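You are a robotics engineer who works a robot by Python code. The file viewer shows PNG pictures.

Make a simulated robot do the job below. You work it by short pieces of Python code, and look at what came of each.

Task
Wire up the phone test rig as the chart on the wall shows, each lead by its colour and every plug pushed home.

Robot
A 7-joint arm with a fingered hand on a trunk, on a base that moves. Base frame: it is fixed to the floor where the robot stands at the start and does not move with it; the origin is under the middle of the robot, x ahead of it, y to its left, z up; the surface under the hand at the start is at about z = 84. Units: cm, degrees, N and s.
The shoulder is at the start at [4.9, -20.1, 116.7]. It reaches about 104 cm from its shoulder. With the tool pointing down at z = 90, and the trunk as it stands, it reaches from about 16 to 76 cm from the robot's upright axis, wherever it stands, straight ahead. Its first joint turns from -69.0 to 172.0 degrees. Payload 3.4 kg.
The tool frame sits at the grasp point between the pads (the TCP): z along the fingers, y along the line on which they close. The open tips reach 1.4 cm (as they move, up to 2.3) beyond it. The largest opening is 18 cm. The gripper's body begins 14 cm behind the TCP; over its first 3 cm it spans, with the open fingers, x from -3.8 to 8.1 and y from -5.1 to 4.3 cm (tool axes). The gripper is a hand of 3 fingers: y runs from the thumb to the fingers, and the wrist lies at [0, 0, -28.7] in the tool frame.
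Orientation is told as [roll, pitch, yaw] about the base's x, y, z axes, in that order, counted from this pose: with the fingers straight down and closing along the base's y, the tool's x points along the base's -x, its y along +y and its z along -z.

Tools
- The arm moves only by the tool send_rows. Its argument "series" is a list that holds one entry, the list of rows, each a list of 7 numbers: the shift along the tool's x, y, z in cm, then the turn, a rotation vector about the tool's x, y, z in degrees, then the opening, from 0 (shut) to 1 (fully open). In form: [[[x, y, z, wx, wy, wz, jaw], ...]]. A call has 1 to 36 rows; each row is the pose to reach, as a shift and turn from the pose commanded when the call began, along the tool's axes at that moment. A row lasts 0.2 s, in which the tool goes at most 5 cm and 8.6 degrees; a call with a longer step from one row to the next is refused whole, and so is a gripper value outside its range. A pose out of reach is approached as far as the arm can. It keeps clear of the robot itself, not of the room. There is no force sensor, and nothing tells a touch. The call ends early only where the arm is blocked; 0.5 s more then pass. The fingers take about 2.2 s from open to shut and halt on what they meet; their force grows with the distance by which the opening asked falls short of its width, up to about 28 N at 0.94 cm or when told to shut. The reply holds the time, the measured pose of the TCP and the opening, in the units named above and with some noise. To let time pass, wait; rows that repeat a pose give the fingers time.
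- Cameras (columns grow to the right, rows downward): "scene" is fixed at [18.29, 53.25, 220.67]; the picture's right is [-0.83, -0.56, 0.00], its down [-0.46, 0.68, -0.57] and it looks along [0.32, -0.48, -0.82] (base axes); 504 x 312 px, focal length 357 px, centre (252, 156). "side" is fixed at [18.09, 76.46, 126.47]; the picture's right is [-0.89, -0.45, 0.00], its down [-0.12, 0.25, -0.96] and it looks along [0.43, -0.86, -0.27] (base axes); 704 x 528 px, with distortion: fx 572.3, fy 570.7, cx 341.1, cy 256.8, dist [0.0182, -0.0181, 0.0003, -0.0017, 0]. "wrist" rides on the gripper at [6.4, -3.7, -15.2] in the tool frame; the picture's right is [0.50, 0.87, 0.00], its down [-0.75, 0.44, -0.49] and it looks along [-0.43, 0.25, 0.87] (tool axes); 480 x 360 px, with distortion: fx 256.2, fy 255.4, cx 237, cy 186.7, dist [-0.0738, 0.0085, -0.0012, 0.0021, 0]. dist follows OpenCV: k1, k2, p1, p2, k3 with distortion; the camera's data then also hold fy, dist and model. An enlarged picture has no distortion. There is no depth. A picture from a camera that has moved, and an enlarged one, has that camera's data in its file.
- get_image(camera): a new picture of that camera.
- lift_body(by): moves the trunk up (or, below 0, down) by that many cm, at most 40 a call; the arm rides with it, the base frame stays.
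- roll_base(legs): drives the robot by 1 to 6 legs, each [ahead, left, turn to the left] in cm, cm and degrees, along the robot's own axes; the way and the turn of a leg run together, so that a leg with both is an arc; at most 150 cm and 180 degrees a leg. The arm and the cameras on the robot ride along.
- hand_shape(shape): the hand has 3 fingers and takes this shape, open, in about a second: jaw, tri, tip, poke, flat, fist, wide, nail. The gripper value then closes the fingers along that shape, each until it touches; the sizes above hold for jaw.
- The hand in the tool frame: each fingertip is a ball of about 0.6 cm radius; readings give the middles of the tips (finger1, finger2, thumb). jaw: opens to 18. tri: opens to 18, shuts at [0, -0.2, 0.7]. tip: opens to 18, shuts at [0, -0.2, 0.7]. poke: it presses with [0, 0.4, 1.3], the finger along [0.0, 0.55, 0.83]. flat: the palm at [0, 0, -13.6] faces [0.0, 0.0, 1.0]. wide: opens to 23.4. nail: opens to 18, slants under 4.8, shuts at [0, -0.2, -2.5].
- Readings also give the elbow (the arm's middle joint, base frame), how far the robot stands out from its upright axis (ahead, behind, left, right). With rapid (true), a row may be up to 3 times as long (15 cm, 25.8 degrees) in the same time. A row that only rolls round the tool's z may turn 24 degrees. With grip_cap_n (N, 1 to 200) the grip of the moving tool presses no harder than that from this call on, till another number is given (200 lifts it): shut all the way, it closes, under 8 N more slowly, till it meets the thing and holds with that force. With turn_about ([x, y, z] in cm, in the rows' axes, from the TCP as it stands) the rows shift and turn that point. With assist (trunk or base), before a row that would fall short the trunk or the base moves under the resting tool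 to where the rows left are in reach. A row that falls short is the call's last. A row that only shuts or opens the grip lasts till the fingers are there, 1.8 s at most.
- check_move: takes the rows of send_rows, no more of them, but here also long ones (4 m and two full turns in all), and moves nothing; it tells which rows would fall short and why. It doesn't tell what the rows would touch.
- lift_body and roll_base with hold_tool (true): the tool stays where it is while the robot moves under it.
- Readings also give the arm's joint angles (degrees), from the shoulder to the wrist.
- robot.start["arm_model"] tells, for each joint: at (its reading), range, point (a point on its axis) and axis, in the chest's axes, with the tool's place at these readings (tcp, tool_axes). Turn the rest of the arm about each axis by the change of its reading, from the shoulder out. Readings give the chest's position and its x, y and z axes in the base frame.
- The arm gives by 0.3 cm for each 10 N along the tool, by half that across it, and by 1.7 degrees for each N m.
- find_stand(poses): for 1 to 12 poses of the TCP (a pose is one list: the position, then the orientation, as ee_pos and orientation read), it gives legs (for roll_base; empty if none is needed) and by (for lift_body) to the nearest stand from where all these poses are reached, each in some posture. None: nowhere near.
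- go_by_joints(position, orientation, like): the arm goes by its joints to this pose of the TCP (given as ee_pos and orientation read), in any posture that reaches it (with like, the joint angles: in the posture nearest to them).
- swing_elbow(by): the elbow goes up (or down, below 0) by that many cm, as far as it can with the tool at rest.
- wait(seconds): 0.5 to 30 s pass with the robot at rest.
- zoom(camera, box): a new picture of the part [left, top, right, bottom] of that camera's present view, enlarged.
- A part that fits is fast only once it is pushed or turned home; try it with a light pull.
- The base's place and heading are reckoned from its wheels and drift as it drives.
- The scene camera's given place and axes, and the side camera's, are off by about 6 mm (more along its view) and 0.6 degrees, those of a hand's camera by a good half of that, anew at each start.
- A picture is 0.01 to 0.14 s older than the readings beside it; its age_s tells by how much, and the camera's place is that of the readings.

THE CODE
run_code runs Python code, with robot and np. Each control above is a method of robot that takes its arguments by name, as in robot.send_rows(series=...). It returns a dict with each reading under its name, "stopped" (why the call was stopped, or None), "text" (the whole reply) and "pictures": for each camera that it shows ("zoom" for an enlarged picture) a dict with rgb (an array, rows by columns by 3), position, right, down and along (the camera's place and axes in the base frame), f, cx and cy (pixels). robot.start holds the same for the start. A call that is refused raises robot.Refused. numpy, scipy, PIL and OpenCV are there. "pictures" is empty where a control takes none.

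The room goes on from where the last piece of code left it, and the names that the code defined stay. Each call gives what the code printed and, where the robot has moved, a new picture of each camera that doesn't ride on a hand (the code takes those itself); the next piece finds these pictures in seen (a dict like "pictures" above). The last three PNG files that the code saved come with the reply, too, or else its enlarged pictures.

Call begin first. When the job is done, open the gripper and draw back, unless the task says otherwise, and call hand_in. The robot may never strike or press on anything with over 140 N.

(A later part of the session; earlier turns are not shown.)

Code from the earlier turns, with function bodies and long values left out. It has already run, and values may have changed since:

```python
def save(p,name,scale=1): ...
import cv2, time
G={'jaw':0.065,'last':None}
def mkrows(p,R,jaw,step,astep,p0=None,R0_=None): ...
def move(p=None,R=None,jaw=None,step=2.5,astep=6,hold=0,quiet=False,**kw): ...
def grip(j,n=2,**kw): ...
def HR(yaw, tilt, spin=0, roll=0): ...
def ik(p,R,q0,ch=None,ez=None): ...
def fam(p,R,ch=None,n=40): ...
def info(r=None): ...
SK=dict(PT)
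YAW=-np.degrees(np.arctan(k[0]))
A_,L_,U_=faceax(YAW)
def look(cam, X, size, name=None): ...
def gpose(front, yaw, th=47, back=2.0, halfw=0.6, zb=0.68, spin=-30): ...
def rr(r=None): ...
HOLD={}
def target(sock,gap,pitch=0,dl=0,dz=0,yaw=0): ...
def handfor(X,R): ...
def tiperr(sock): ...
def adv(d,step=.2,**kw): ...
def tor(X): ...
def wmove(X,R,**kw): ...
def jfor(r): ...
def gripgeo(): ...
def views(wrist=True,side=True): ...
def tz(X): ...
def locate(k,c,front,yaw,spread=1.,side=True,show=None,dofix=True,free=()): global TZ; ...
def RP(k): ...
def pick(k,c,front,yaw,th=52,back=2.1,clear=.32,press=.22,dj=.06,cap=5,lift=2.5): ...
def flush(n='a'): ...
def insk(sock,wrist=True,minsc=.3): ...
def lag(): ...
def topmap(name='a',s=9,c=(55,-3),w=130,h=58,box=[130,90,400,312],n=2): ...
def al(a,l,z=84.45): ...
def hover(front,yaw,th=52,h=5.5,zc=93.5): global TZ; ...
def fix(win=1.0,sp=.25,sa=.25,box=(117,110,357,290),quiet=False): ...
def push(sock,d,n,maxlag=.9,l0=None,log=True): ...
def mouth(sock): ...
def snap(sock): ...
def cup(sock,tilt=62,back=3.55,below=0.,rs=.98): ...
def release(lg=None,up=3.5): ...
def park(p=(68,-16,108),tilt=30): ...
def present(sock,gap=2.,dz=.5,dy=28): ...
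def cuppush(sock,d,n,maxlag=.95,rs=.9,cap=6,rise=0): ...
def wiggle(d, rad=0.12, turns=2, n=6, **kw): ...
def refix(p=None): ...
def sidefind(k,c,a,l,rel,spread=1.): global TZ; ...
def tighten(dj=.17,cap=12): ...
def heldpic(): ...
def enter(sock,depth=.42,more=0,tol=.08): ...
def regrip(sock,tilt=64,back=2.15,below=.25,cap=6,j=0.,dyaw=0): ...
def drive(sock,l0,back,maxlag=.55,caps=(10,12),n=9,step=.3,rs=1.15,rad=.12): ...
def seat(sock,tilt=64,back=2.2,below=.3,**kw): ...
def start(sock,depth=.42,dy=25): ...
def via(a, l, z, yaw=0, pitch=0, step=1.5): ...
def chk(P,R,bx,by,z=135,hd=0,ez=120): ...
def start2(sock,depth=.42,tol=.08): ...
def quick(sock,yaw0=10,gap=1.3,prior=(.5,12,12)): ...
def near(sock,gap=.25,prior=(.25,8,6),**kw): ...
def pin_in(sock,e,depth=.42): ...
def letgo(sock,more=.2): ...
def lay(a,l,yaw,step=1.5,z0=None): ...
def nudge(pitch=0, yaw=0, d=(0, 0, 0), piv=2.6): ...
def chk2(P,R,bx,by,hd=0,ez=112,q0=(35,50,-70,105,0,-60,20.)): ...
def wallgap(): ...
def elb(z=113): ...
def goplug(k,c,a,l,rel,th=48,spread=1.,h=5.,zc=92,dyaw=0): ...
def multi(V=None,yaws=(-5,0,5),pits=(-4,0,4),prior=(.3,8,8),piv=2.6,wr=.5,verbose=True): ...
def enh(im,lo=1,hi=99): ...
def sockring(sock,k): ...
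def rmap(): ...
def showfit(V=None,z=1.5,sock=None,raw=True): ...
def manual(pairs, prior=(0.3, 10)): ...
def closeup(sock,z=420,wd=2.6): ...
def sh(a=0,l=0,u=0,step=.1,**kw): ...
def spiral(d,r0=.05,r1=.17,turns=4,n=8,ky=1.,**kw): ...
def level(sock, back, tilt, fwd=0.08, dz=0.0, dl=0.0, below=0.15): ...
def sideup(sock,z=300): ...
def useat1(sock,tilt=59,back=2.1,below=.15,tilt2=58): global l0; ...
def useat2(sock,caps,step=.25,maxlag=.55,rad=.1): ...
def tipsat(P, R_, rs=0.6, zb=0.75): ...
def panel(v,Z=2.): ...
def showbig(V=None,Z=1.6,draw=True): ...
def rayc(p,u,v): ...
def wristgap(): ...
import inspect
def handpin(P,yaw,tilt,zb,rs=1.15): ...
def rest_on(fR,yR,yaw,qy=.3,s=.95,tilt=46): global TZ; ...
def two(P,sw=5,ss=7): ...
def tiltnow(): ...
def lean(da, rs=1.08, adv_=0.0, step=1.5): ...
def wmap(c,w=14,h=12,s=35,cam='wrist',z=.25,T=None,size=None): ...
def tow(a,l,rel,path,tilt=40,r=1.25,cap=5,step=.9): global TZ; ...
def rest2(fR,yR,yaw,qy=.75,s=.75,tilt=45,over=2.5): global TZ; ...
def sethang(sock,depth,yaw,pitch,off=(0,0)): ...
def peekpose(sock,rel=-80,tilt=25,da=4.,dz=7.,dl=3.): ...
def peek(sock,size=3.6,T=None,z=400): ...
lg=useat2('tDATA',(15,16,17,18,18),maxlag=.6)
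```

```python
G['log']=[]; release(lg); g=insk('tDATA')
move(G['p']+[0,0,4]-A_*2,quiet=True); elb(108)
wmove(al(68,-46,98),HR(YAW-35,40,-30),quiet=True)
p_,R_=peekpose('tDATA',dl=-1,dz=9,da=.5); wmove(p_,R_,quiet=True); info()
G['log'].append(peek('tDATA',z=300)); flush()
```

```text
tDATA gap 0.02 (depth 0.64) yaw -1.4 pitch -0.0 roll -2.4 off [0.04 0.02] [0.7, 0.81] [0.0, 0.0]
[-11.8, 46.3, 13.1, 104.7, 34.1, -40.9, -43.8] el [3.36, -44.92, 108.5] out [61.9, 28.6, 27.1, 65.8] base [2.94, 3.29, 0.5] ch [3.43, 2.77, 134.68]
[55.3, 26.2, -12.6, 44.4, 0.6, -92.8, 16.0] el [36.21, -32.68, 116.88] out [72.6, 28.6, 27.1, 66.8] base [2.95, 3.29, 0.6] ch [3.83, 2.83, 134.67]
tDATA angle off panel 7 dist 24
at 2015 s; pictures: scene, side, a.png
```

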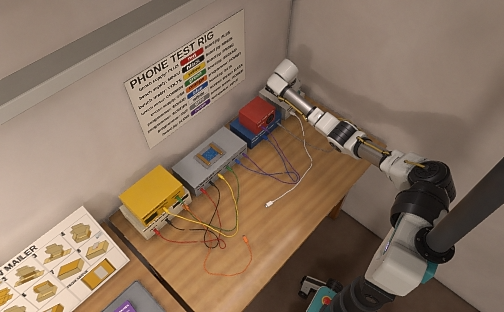

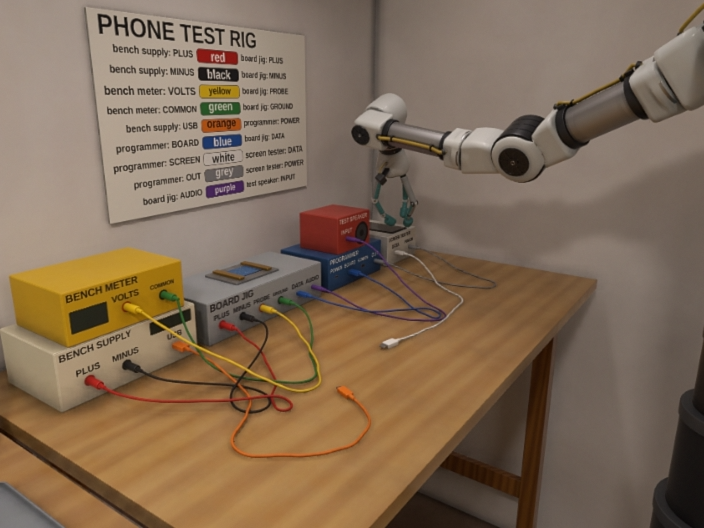

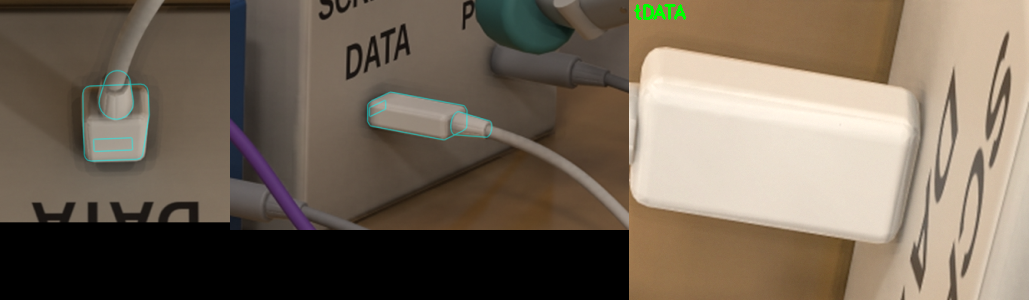

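```python
wmove(al(66,-47,101),HR(YAW-45,35,-30),quiet=True); wmove(al(58,-48,102),HR(YAW-15,35,-30),quiet=True); info(); print(wristgap())
topmap(c=(56,-8),w=92,h=52,s=14,box=[170,110,380,290])
```

```text
[-5.5, 39.6, 26.9, 122.1, 33.2, -92.8, -38.5] el [5.61, -42.41, 105.59] out [50.4, 28.6, 27.1, 63.8] base [2.94, 3.29, 0.6] ch [3.46, 2.61, 134.7]
wrist l -44.1, most right y -60.5 (wall at wrist -69.4), elbow gap 13.4
at 2019 s; pictures: scene, side, a.png
```

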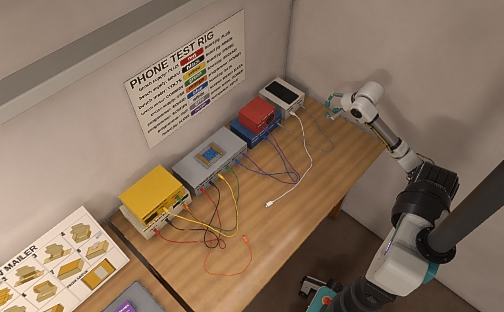

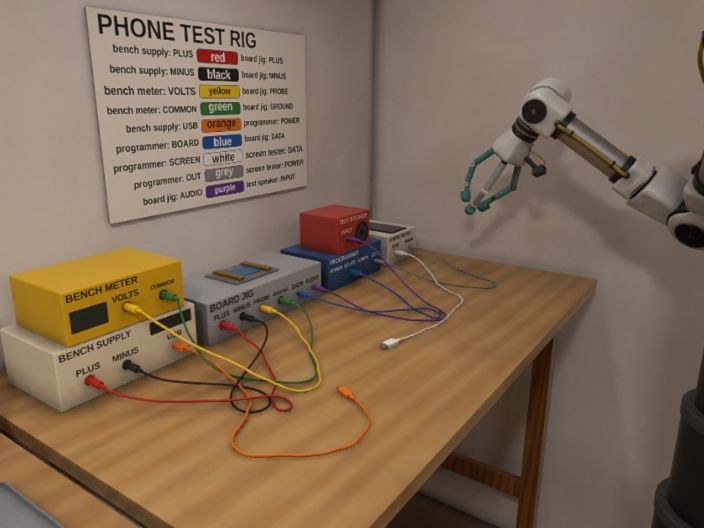

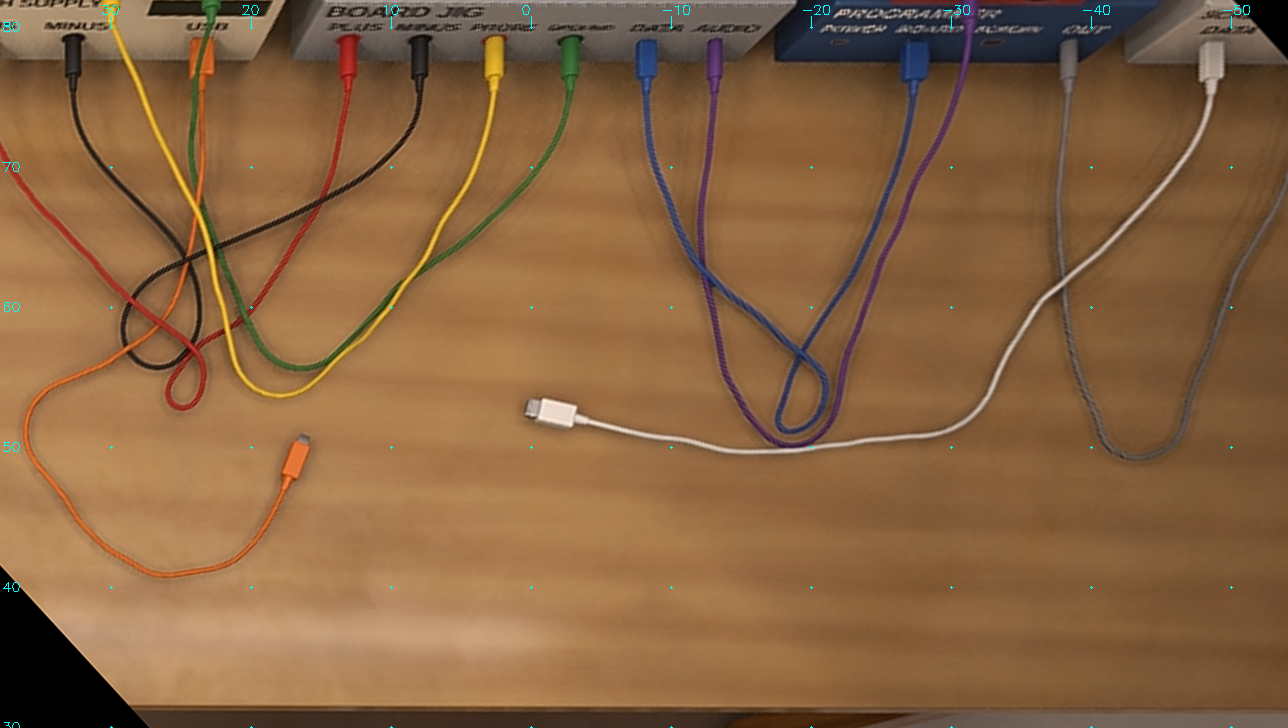

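```python
f,y=sidefind('A','white',53,-.6,82,spread=1.)
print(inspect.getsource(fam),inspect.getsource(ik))
for rel in (82,60,40):
    gp,gR=gpose(f,YAW+rel,th=50); t=robot.check_move(series=[mkrows(tor(gp+[0,0,8]),G['T'][0].T@gR,G['jaw'],10,15)+mkrows(tor(gp),G['T'][0].T@gR,G['jaw'],500,500)])
    print(rel,t['text'][:500])
save(cv2.resize(G['sf'],None,fx=2,fy=2),'a.png')
```

```text
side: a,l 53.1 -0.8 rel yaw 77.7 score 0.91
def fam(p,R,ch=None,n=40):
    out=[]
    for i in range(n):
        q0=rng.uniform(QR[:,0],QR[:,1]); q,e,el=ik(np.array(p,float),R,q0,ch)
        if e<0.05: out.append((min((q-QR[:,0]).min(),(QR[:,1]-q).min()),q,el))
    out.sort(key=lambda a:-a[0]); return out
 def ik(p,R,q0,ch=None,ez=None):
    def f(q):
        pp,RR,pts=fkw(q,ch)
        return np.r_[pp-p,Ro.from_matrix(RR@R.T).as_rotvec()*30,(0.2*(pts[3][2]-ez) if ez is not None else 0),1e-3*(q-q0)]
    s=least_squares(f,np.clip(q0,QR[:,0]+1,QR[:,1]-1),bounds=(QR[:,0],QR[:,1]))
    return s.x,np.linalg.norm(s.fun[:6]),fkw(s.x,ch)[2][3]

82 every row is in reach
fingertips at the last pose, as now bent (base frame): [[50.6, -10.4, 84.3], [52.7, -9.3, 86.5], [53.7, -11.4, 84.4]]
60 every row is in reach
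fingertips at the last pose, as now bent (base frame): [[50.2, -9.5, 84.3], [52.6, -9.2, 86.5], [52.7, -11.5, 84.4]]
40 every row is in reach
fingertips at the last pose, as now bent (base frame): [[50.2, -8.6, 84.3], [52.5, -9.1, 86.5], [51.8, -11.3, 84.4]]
at 2019 s; pictures: scene, side, a.png
```

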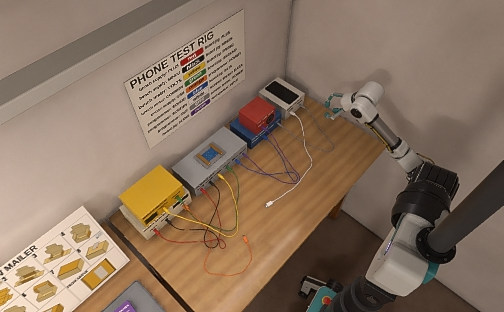

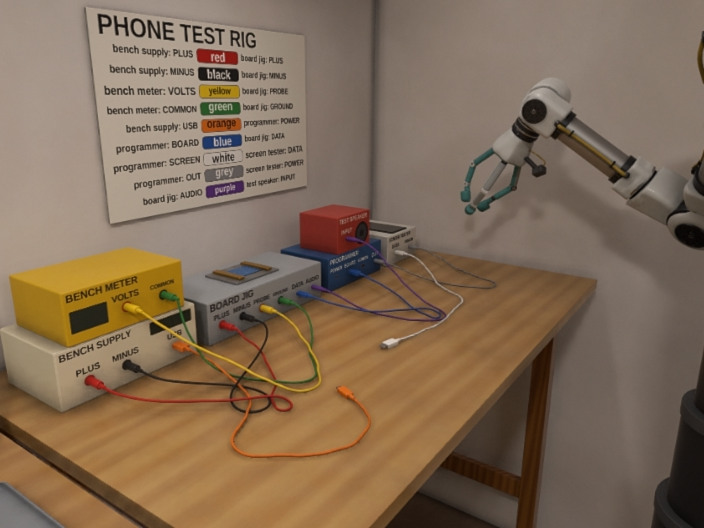

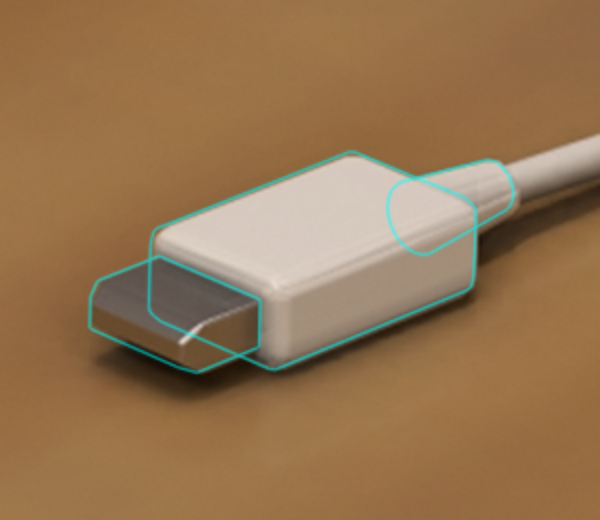

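```python
gp,gR=gpose(f,y,th=50)
for ez in (100,105,110,115):
    q,e,el=ik(tor(gp),G['T'][0].T@gR,np.array(G['last']['joint angles'],float),ez=ez); print(ez,q.round(0),round(e,2),el.round(1),'gap',round(el@L_+64-9.5,1))
for l,rel in((-30,5),(-18,30),(-8,55)):
    wmove(al(55,l,98),HR(YAW+rel,42,-30),quiet=True); info(); print(wristgap())
    if wallgap()<6: elb(106)
```

```text
100 [  -1.   27.   -3.  114.   68.  -77. -113.] 0.0 [  7.8 -34.  100. ] gap 22.1
105 [   0.   41.  -15.  114.   75.  -62. -108.] 0.0 [  8.9 -41.5 105. ] gap 14.8
110 [   6.   52.  -28.  114.   81.  -50. -105.] 0.0 [ 11.1 -46.1 110. ] gap 10.5
115 [  17.   60.  -45.  114.   86.  -39. -104.] 0.0 [ 13.9 -49.1 115. ] gap 8.1
[-16.3, 28.9, 15.1, 138.2, 25.3, -81.2, -44.6] el [-0.79, -35.94, 102.06] out [49.7, 28.7, 27.1, 48.1] base [2.94, 3.28, 0.6] ch [3.44, 2.74, 134.81]
wrist l -31.8, most right y -44.8 (wall at wrist -68.7), elbow gap 18.8
[-12.5, 34.5, 6.4, 139.5, 38.5, -78.7, -56.5] el [1.74, -38.76, 103.07] out [51.5, 28.7, 27.1, 50.7] base [2.94, 3.29, 0.5] ch [3.46, 2.74, 134.85]
wrist l -27.8, most right y -47.4 (wall at wrist -69.2), elbow gap 16.4
[-0.5, 39.2, -4.8, 134.0, 54.1, -78.4, -71.0] el [8.53, -40.71, 104.45] out [52.9, 28.7, 27.1, 53.0] base [2.94, 3.28, 0.6] ch [3.51, 2.74, 134.7]
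wrist l -23.8, most right y -49.7 (wall at wrist -70.1), elbow gap 15.5
at 2025 s; pictures: scene, side
```

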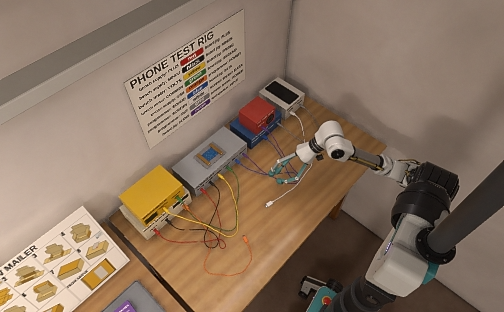

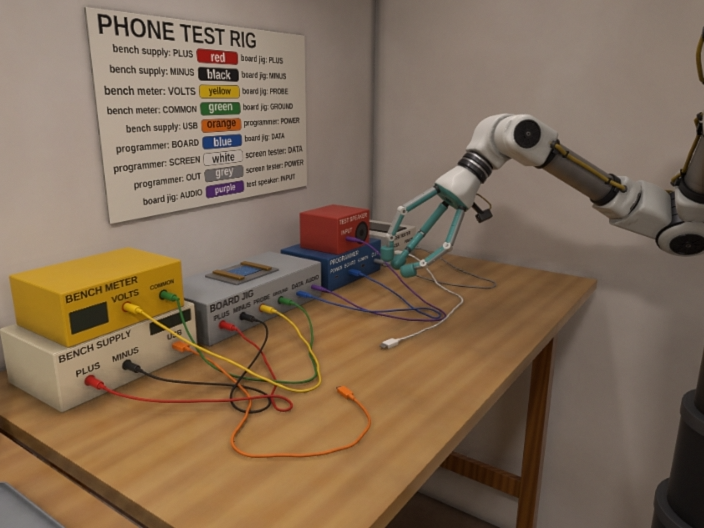

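```python
grip(jfor(RP('A')+.45),grip_cap_n=200)
hover(f,y,th=50,h=4.5,zc=92); print(wristgap())
f,y=locate('A','white',f,y,spread=.6,dofix=False); print(y-YAW)
save(np.hstack(G['pics']),'a.png')
```

```text
[-0.2, 38.0, -9.3, 119.7, 72.9, -70.0, -103.9] el [8.68, -39.92, 103.94] out [52.4, 28.7, 27.1, 52.2] base [2.95, 3.29, 0.6] ch [3.51, 2.74, 134.66]
wrist l -24.3, most right y -48.9 (wall at wrist -70.7), elbow gap 16.3
plug [52.43 -8.65 84.32] (a,l 53.1 -0.7) yaw 68.9 score 0.60 {}
Traceback (most recent call last):
  File "code314", line 3, in <module>
    f,y=locate('A','white',f,y,spread=.6,dofix=False); print(y-YAW)
        ~~~~~~^^^^^^^^^^^^^^^^^^^^^^^^^^^^^^^^^^^^^^^
  File "code54", line 11, in locate
    if sc<.7: save(np.hstack([cv2.resize(v['rgb'],(480,360)) for v in V]),'a.png'); raise RuntimeError('plug not found')
                                                                                    ^^^^^^^^^^^^^^^^^^^^^^^^^^^^^^^^^^^^
RuntimeError: plug not found
at 2028 s; pictures: scene, side, a.png
```

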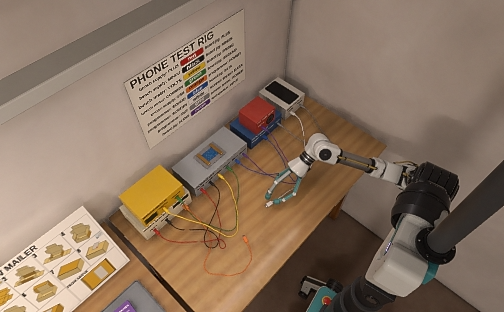

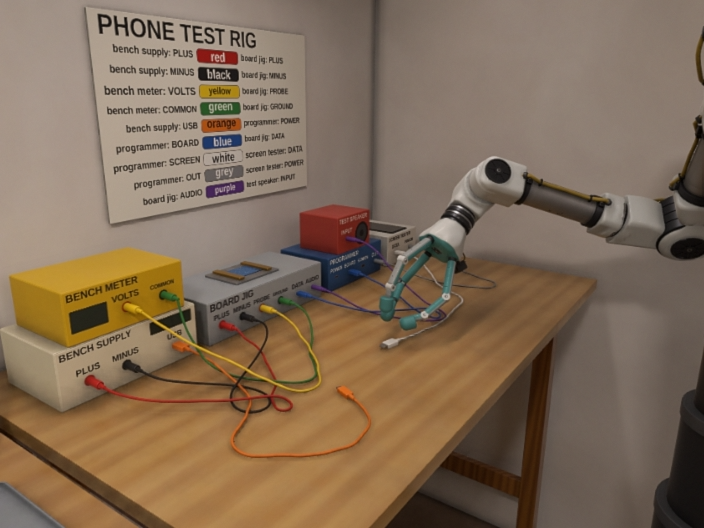

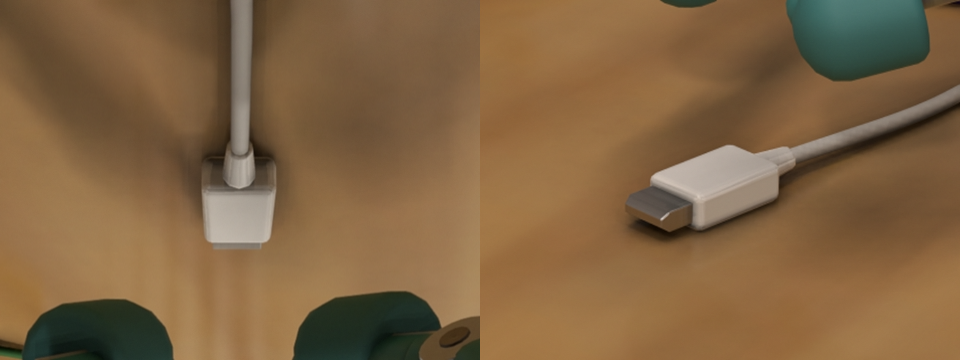

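```python
f=np.array([52.43,-8.65,84.32]); y=68.9; TZ=tz(f)
G['pics']=[]
pick('A','white',f,y,th=50,back=2.25,press=.3,dj=.1,cap=5,lift=1.5)
i1=cv2.resize(look('side',f+[0,-1.5,1.5],10)['rgb'],(400,300))
via(55,-8,89.5,yaw=62,step=2.5)
via(56,-19,90,yaw=40,step=2.5)
via(59,-29,89.5,yaw=15,step=2.5)
via(66,-31.5,88.5,yaw=2,step=2.5); print(wristgap())
G['V']=views(); save(np.hstack([i1,showfit(z=300/230)[:300]]),'b.png')
```

```text
centre 0.09 axial 0.60 yaw -0.2 sc 0.44; ez -0.09 down [ 0.14 -0.25  0.27] [0.75 3.01 0.72] [2.02 2.1  1.84]
closed [1.46 0.94 1.27] lifted [1.51 1.03 1.4 ]
via 55 -8 89.5 [1.51 1.03 1.4 ]
via 56 -19 90 [1.51 1.03 1.4 ]
via 59 -29 89.5 [1.51 1.03 1.4 ]
via 66 -31.5 88.5 [1.51 1.03 1.4 ]
wrist l -32.3, most right y -47.0 (wall at wrist -69.7), elbow gap 26.1
at 2044 s; pictures: scene, side, a.png, b.png
```

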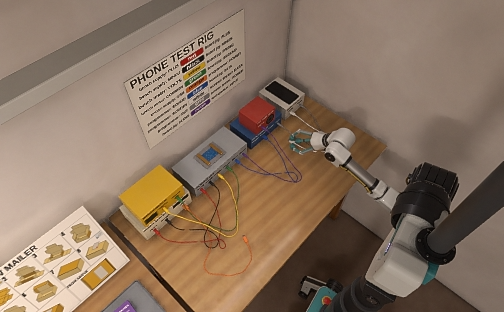

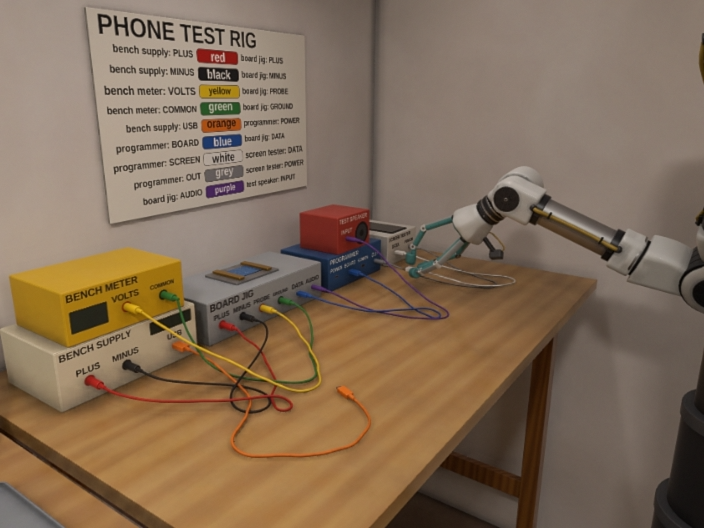

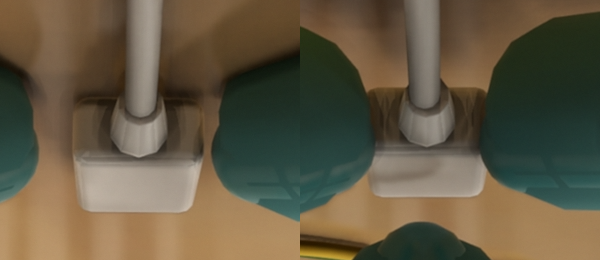

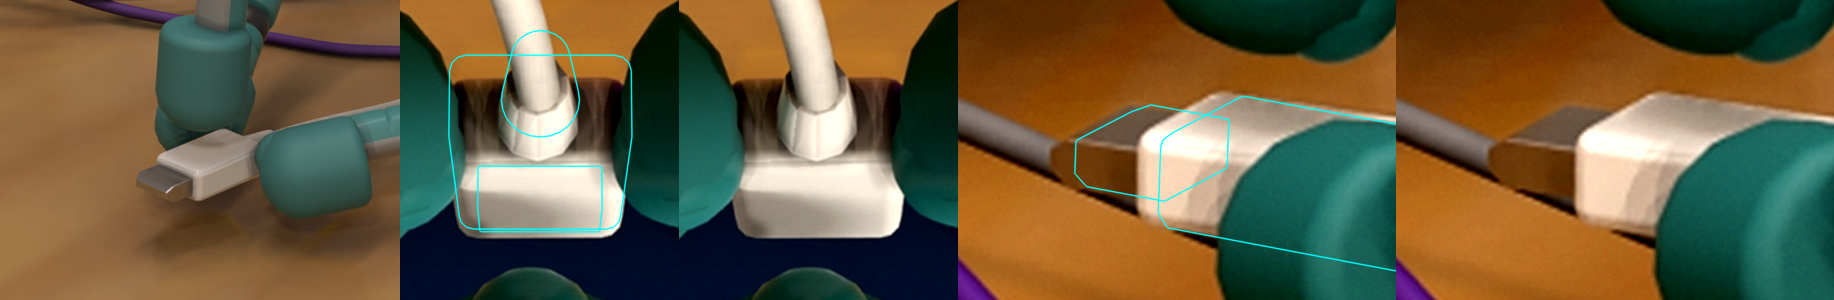

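```python
nudge(pitch=-3.6,d=(.22,0,.19)); gripgeo()
G['wide']=False
move(*handfor(*target('pSCREEN',.8,dl=.3,dz=.1,pitch=2)),step=1.5,astep=4,quiet=True)
G['V']=views(); print(tiperr('pSCREEN'),G['nfix'],tiltnow())
save(showfit(sock='pSCREEN'),'b.png')
save(look('side',SK['pSCREEN']-A_*5+L_*3+U_*2,20)['rgb'],'a.png')
```

```text
pinch 2.41 behind, 0.16 above axis; top tip 1.40 behind, 1.57 above; lean 51.6
  tip depth,left,up [-0.81  0.13  0.04] r [1.51 1.03 1.4 ]
[-0.81  0.13  0.04] 9 53.599999999999966
at 2047 s; pictures: scene, side, b.png, a.png
```

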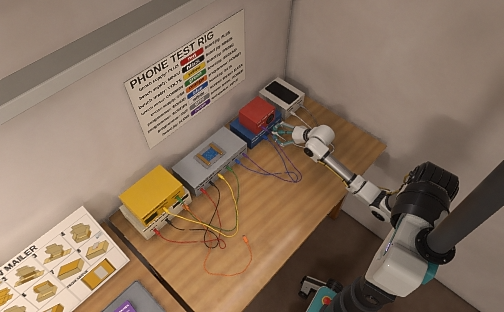

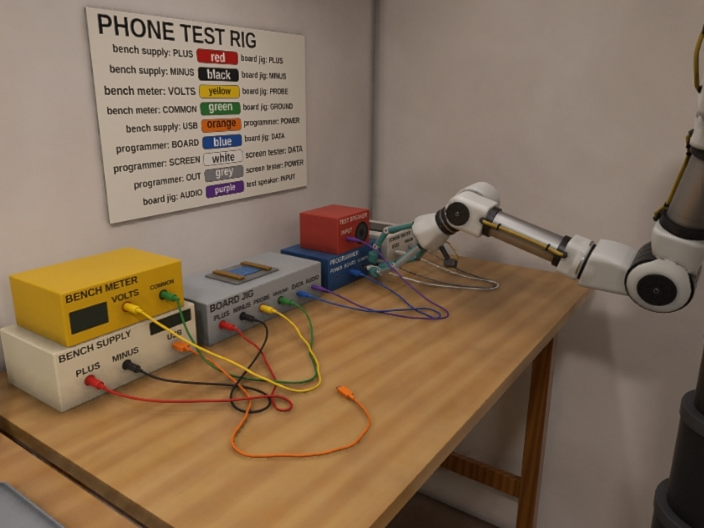

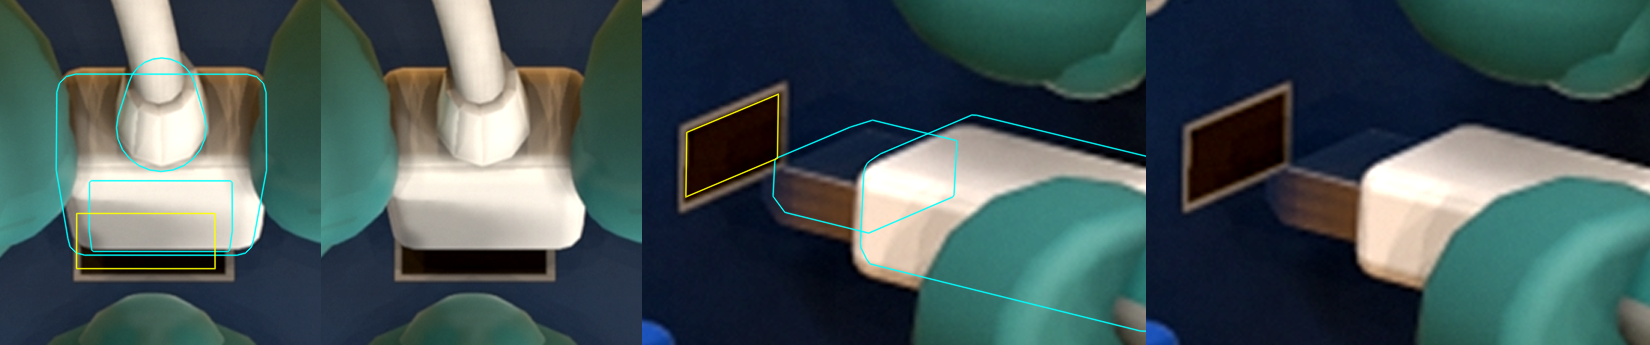

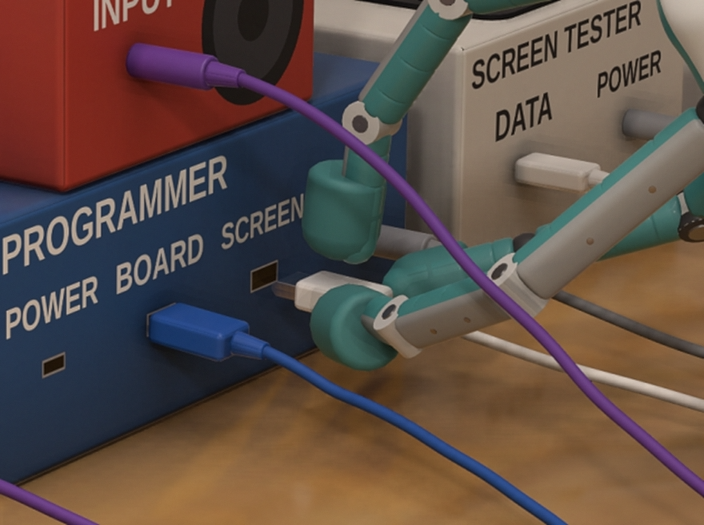

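```python
nudge(d=(0.03,.02,-.06))
sh(.6,-.09,.1,step=.25)
spiral(.45,r0=.02,r1=.07,turns=3)
G['V']=views(); print(tiperr('pSCREEN'),G['nfix'],lag())
save(showfit(sock='pSCREEN'),'b.png')
```

```text
tip depth,left,up [ 0.29 -0.05  0.07] r [1.54 1.17 1.4 ]
[ 0.29 -0.05  0.07] 7 [ 0.01 -0.29 -0.08]
at 2054 s; pictures: scene, side, b.png
```

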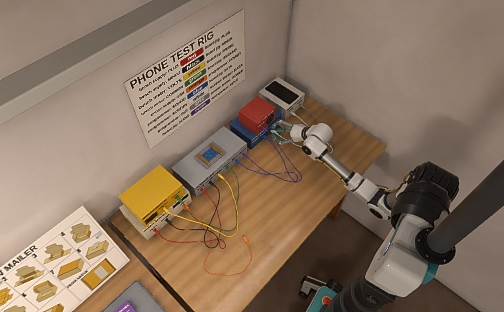

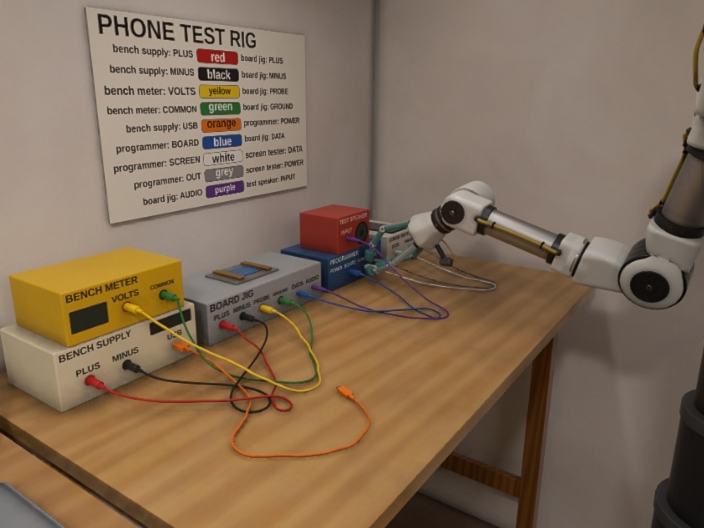

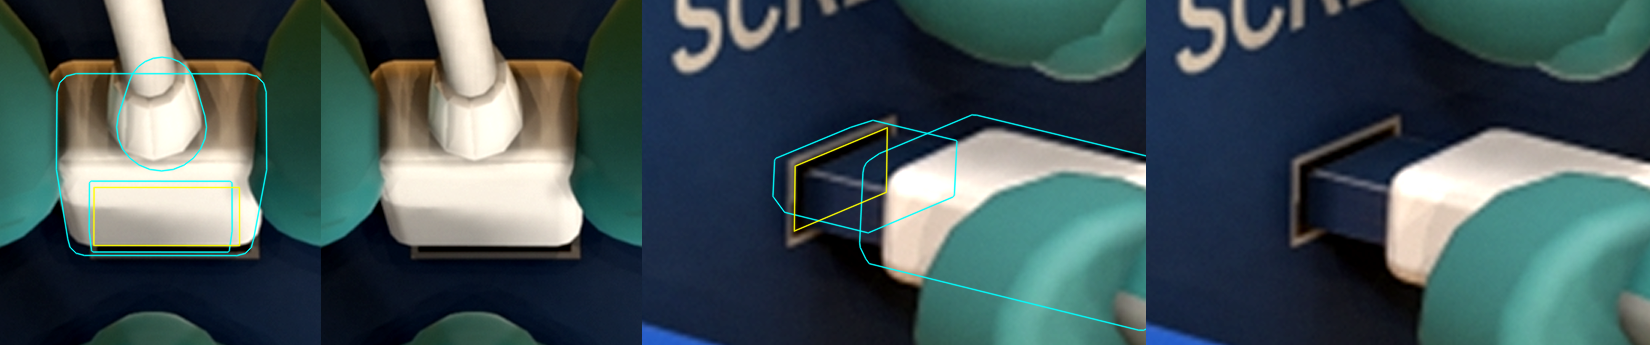

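```python
nudge(d=(-.22,-.02,-.07))
sh(0,.1,.07)
grip(jfor(1.27),2,grip_cap_n=9); print(rr())
spiral(.35,r0=.04,r1=.09,turns=2)
G['V']=views(); print(tiperr('pSCREEN'),G['nfix'],lag())
save(showfit(sock='pSCREEN'),'b.png')
```

```text
[1.51 0.82 1.35]
  tip depth,left,up [0.3  0.03 0.07] r [1.51 0.22 1.35]
[0.3  0.03 0.07] 15 [-0.11 -0.28 -0.07]
at 2060 s; pictures: scene, side, b.png
```

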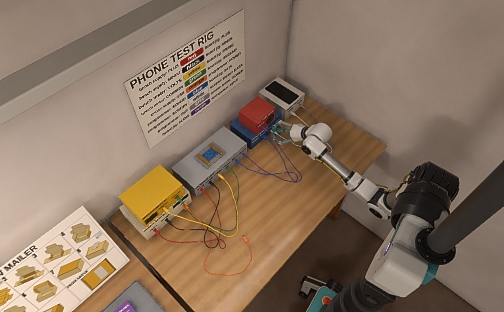

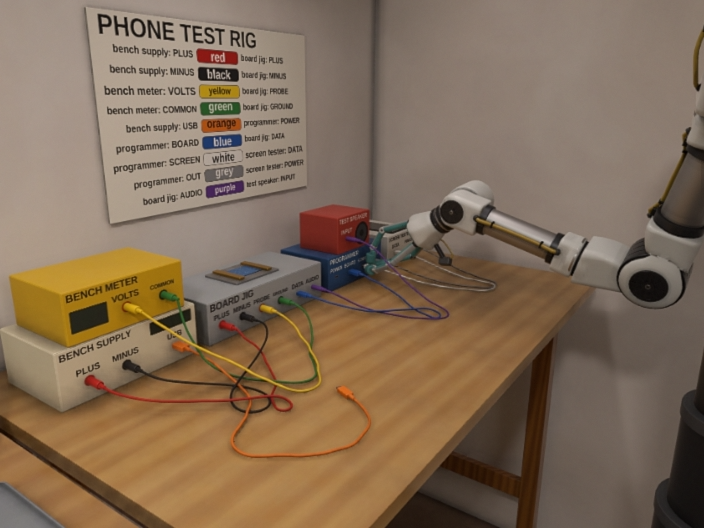

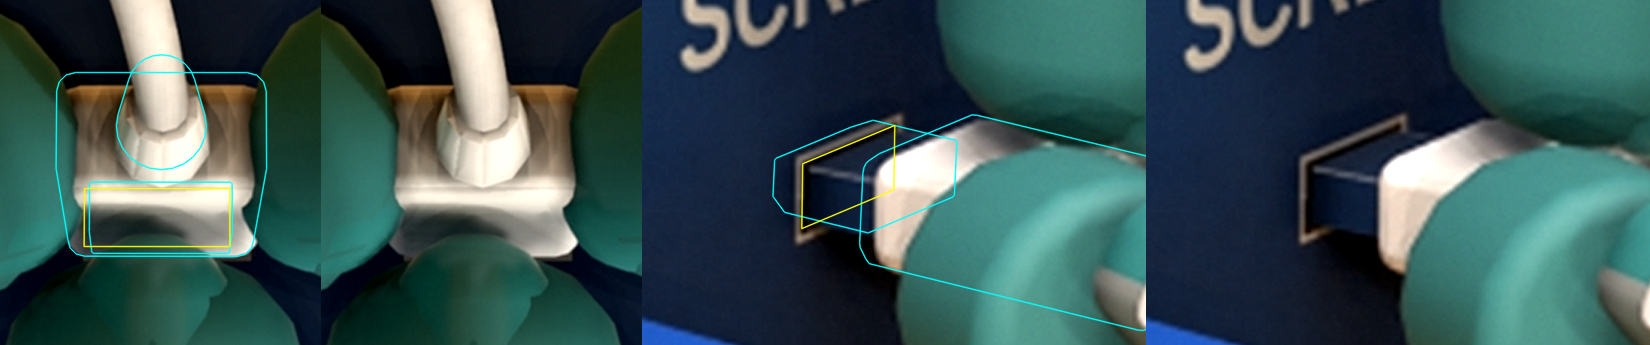

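```python
lean(5.5,rs=1.45); sh(0,.03,-.05); G['Tn']=fix(quiet=True)[0]; l0=lag()+[.1,0,0]; G['log']=[closeup('pSCREEN',230,wd=4.5)]; print(rr())
lg=useat2('pSCREEN',(11,13)); G['log'].append(closeup('pSCREEN',230,wd=4.5)); flush()
```

```text
[1.45 0.36 1.35]
[-0.22 -0.02  0.04] [1.45 0.15 1.35]
[-0.33 -0.02  0.04] [1.45 0.39 1.35]
at 2066 s; pictures: scene, side, a.png
```

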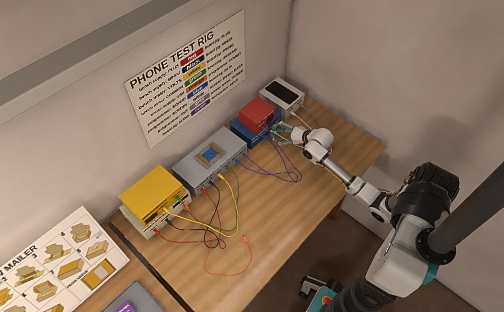

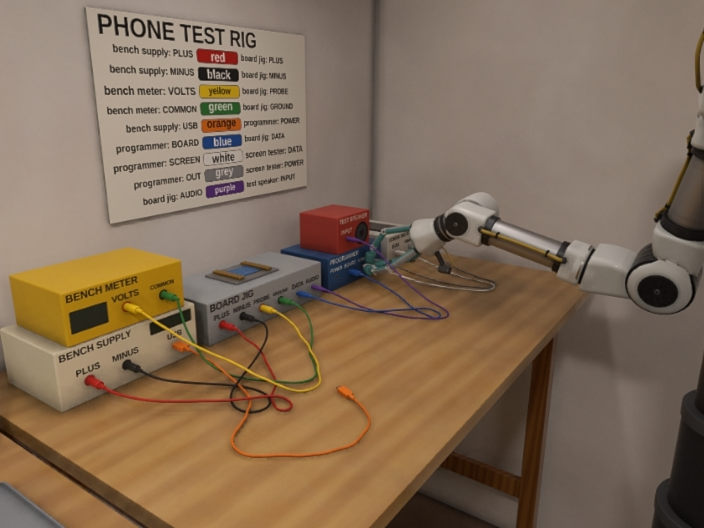

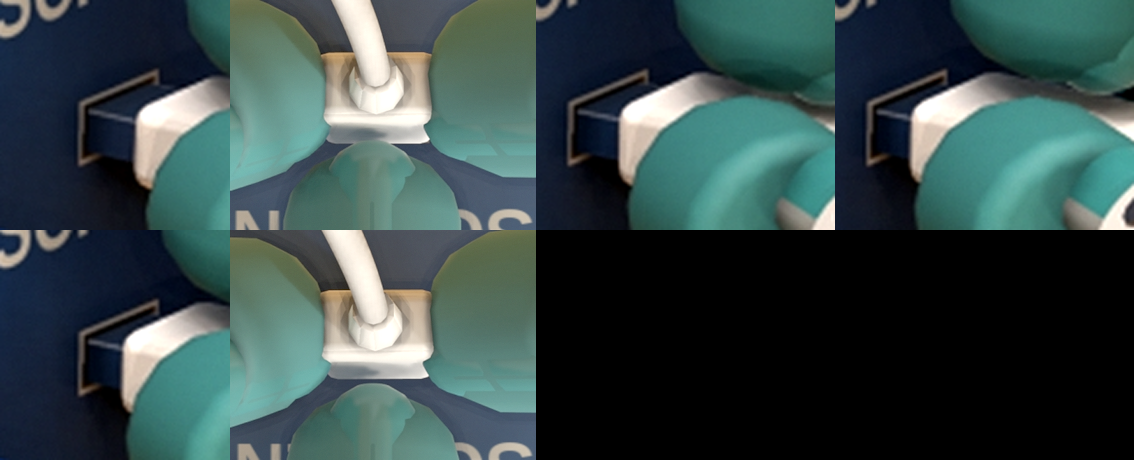

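```python
adv(lg[0]*.7,step=.15); G['log']=[]
grip(jfor(2.1),grip_cap_n=200); g=insk('pSCREEN'); i0=G['log'][:]
useat1('pSCREEN',tilt=59,back=2.15,below=.15,tilt2=59); G['log']=i0+G['log']; flush()
```

```text
pSCREEN gap 0.54 (depth 0.36) yaw -0.1 pitch 0.9 roll -0.6 off [0.02 0.02] [1.06, 0.53] [0.0, 0.0]
regrip (array([ 0.03, -0.03,  0.02]), 1) [1.39 0.24 1.5 ]
[1.39 0.29 1.5 ]
at 2072 s; pictures: scene, side, a.png
```

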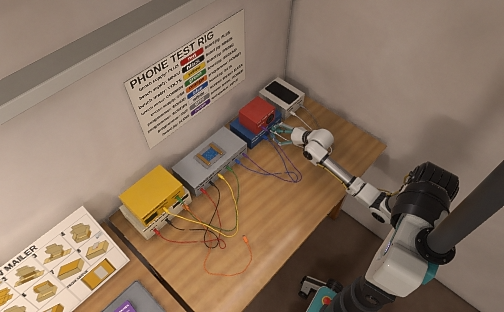

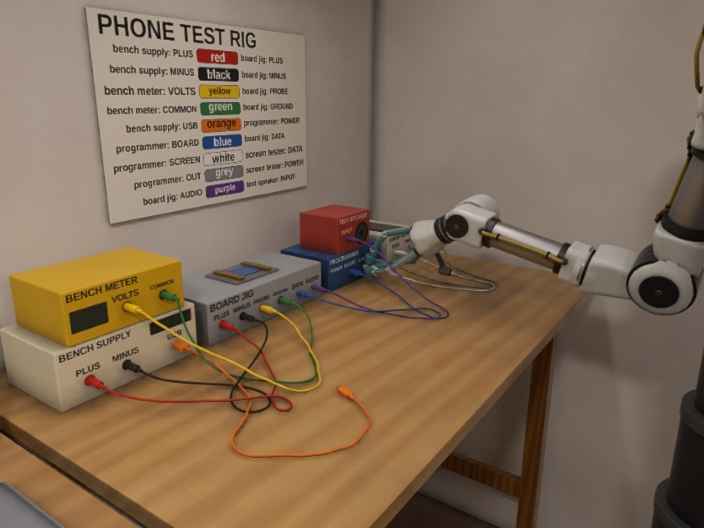

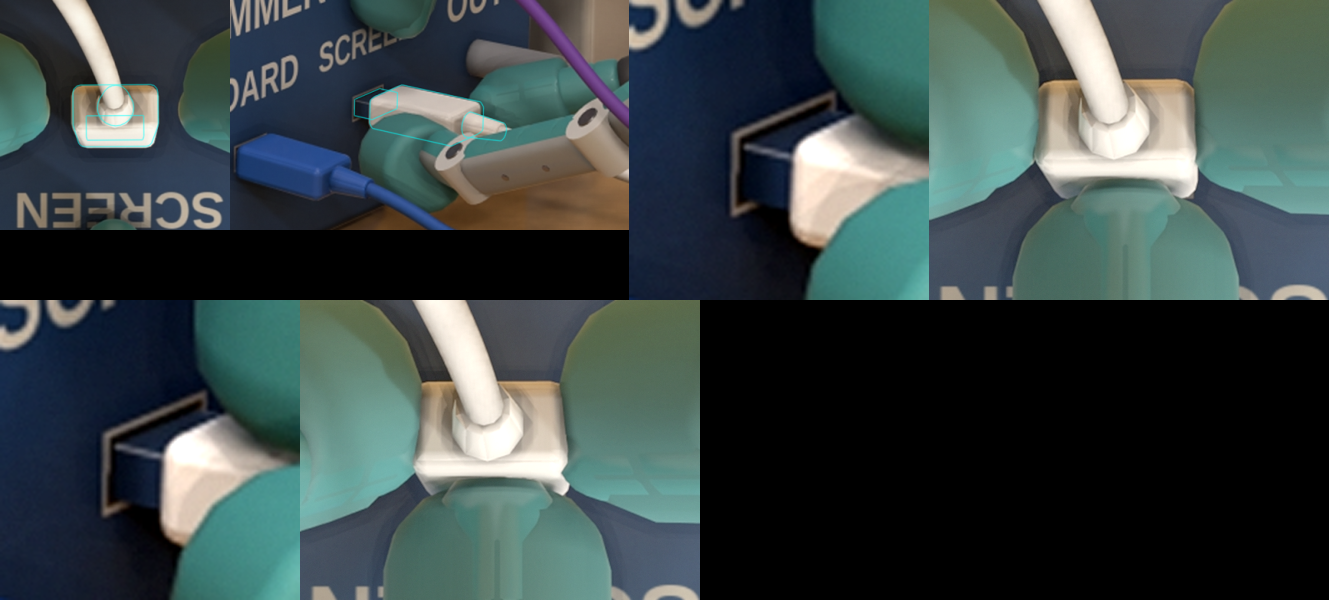

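```python
G['log']=[]; lg=useat2('pSCREEN',(13,15,16,17,18,18),maxlag=.6); G['log'].append(closeup('pSCREEN',230,wd=4.5)); flush()
```

```text
[-0.13  0.05  0.13] [1.24 0.17 1.4 ]
[-0.3   0.01  0.18] [1.3  0.17 1.4 ]
[-0.44 -0.01  0.23] [1.34 0.07 1.4 ]
[-0.29 -0.    0.26] [1.29 0.07 1.24]
[-0.46  0.01  0.31] [1.26 0.08 1.25]
[-0.64  0.01  0.31] [1.26 0.08 1.25]
at 2082 s; pictures: scene, side, a.png
```

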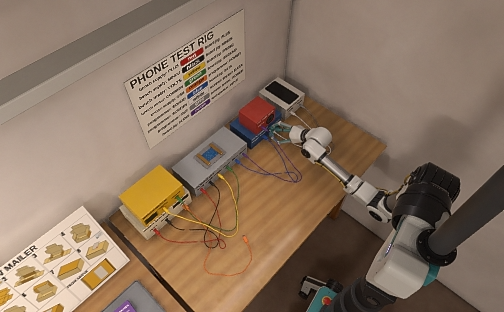

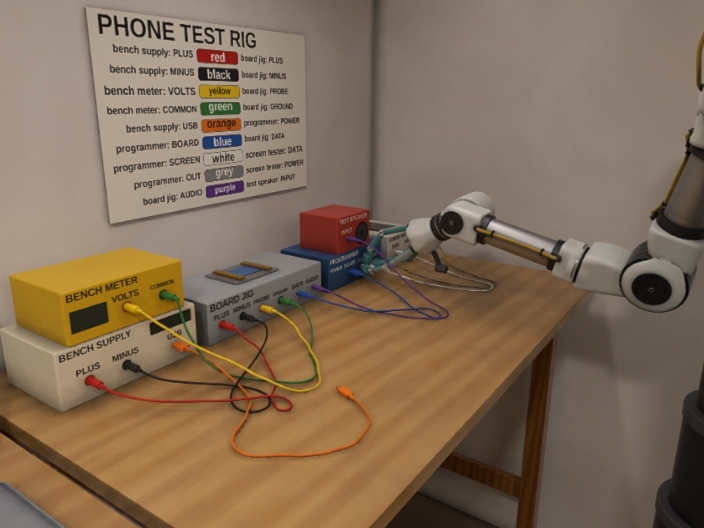

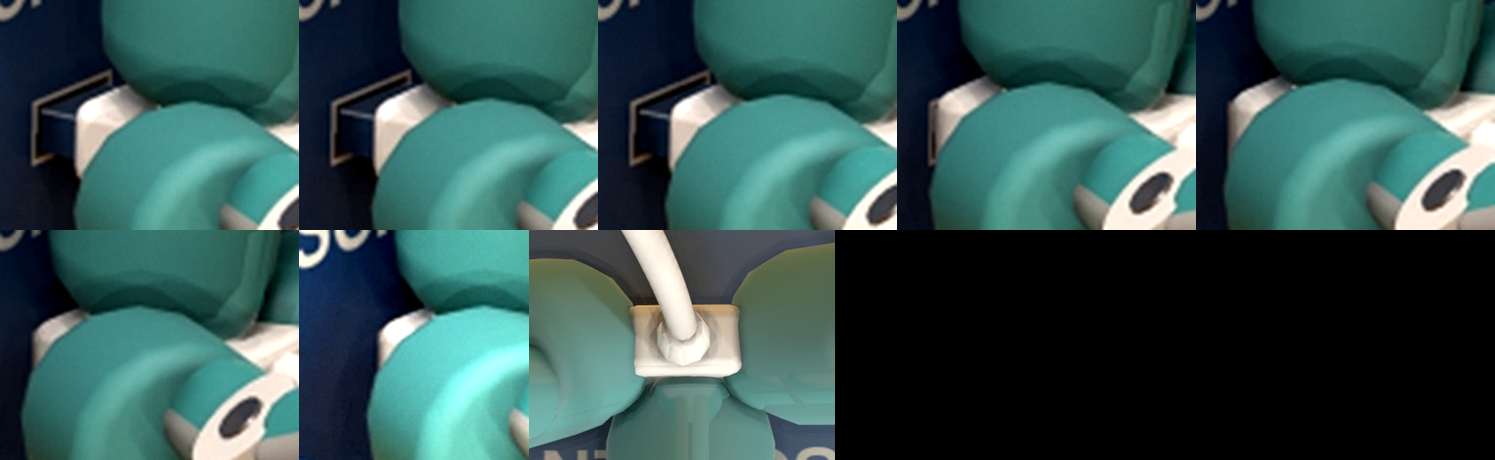

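```python
G['log']=[]; release(lg); g=insk('pSCREEN')
for s,k,c in(('pBOARD','A','blue'),('pOUT','bar','grey')):
    HOLD.update(k=k,c=c); insk(s,wrist=False)
G['log']+=[sideup(s,230) for s in('pSCREEN','pBOARD','pOUT','kINPUT')]; flush(); info()
```

```text
pSCREEN gap 0.03 (depth 0.87) yaw -1.2 pitch 1.9 roll -0.7 off [0.04 0.01] [1.01, 1.09] [0.0, 0.0]
pBOARD gap 0.10 (depth 0.80) yaw -1.8 pitch 3.9 roll -0.8 off [ 0.01 -0.01] [0.79] [0.11]
pOUT gap 0.20 (depth 0.74) yaw -6.4 pitch -1.0 roll -0.0 off [ 0.02 -0.  ] [0.48] [0.0]
[1.0, 15.3, 10.3, 108.5, 11.3, -52.5, -54.8] el [9.42, -27.33, 97.45] out [66.0, 28.7, 27.1, 50.9] base [2.94, 3.29, 0.6] ch [3.54, 2.86, 134.72]
at 2088 s; pictures: scene, side, a.png
```

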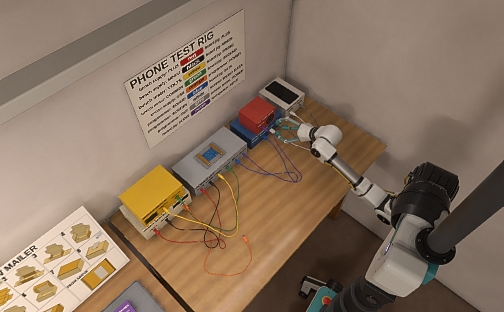

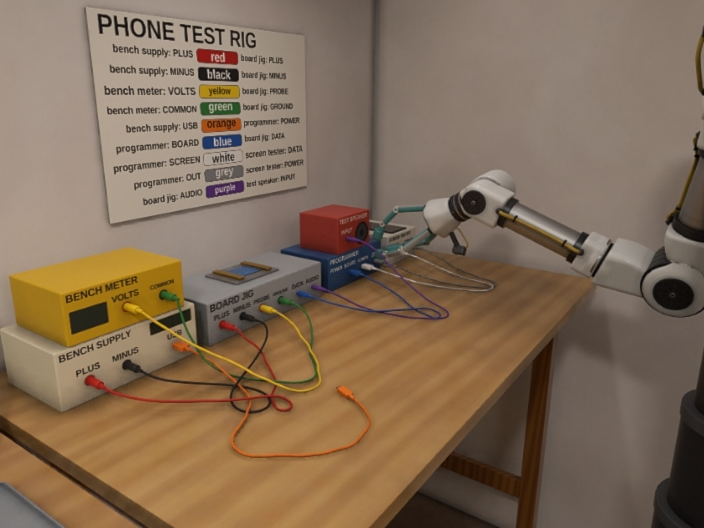

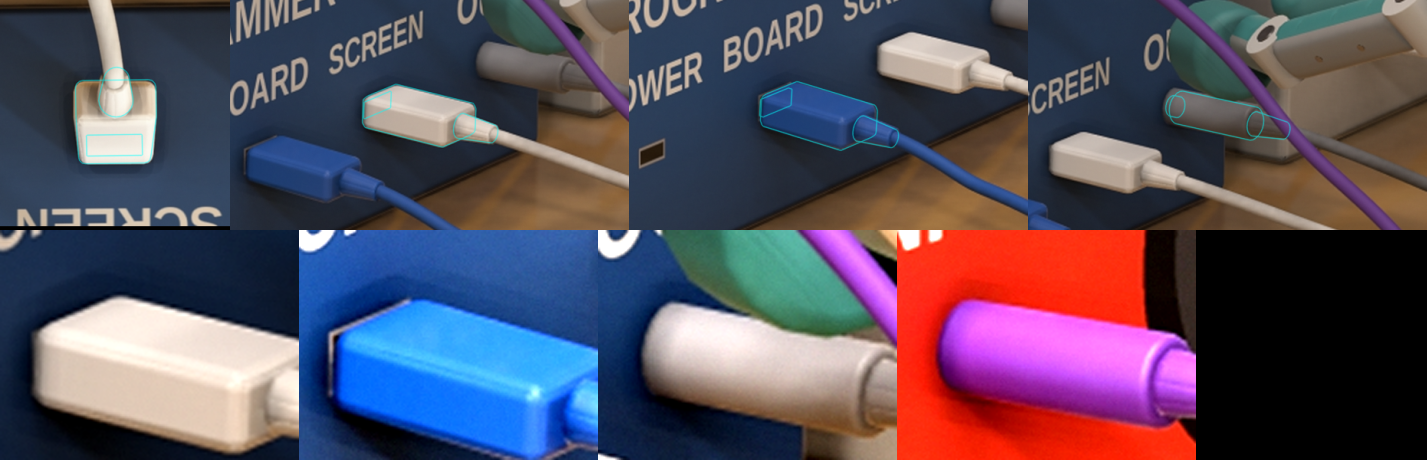

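```python
move(G['p']-A_*6+[0,0,6]-L_*1,quiet=True)
wmove(al(60,-25,100),HR(YAW,46,-30),quiet=True); info()
topmap(name='b',c=(60,22),w=44,h=42,s=21,box=[140,160,270,290])
v=look('side',al(60,24,85),30); v2=look('side',al(61,25,85),14)
save(np.hstack([cv2.resize(v['rgb'],(704,528)),cv2.resize(v2['rgb'],(704,528))]),'a.png')
```

```text
[-3.0, 16.7, 6.0, 134.7, 8.9, -86.3, -45.8] el [6.89, -28.05, 97.66] out [55.3, 28.7, 27.1, 43.4] base [2.94, 3.29, 0.5] ch [3.49, 2.89, 134.74]
at 2091 s; pictures: scene, side, b.png, a.png
```

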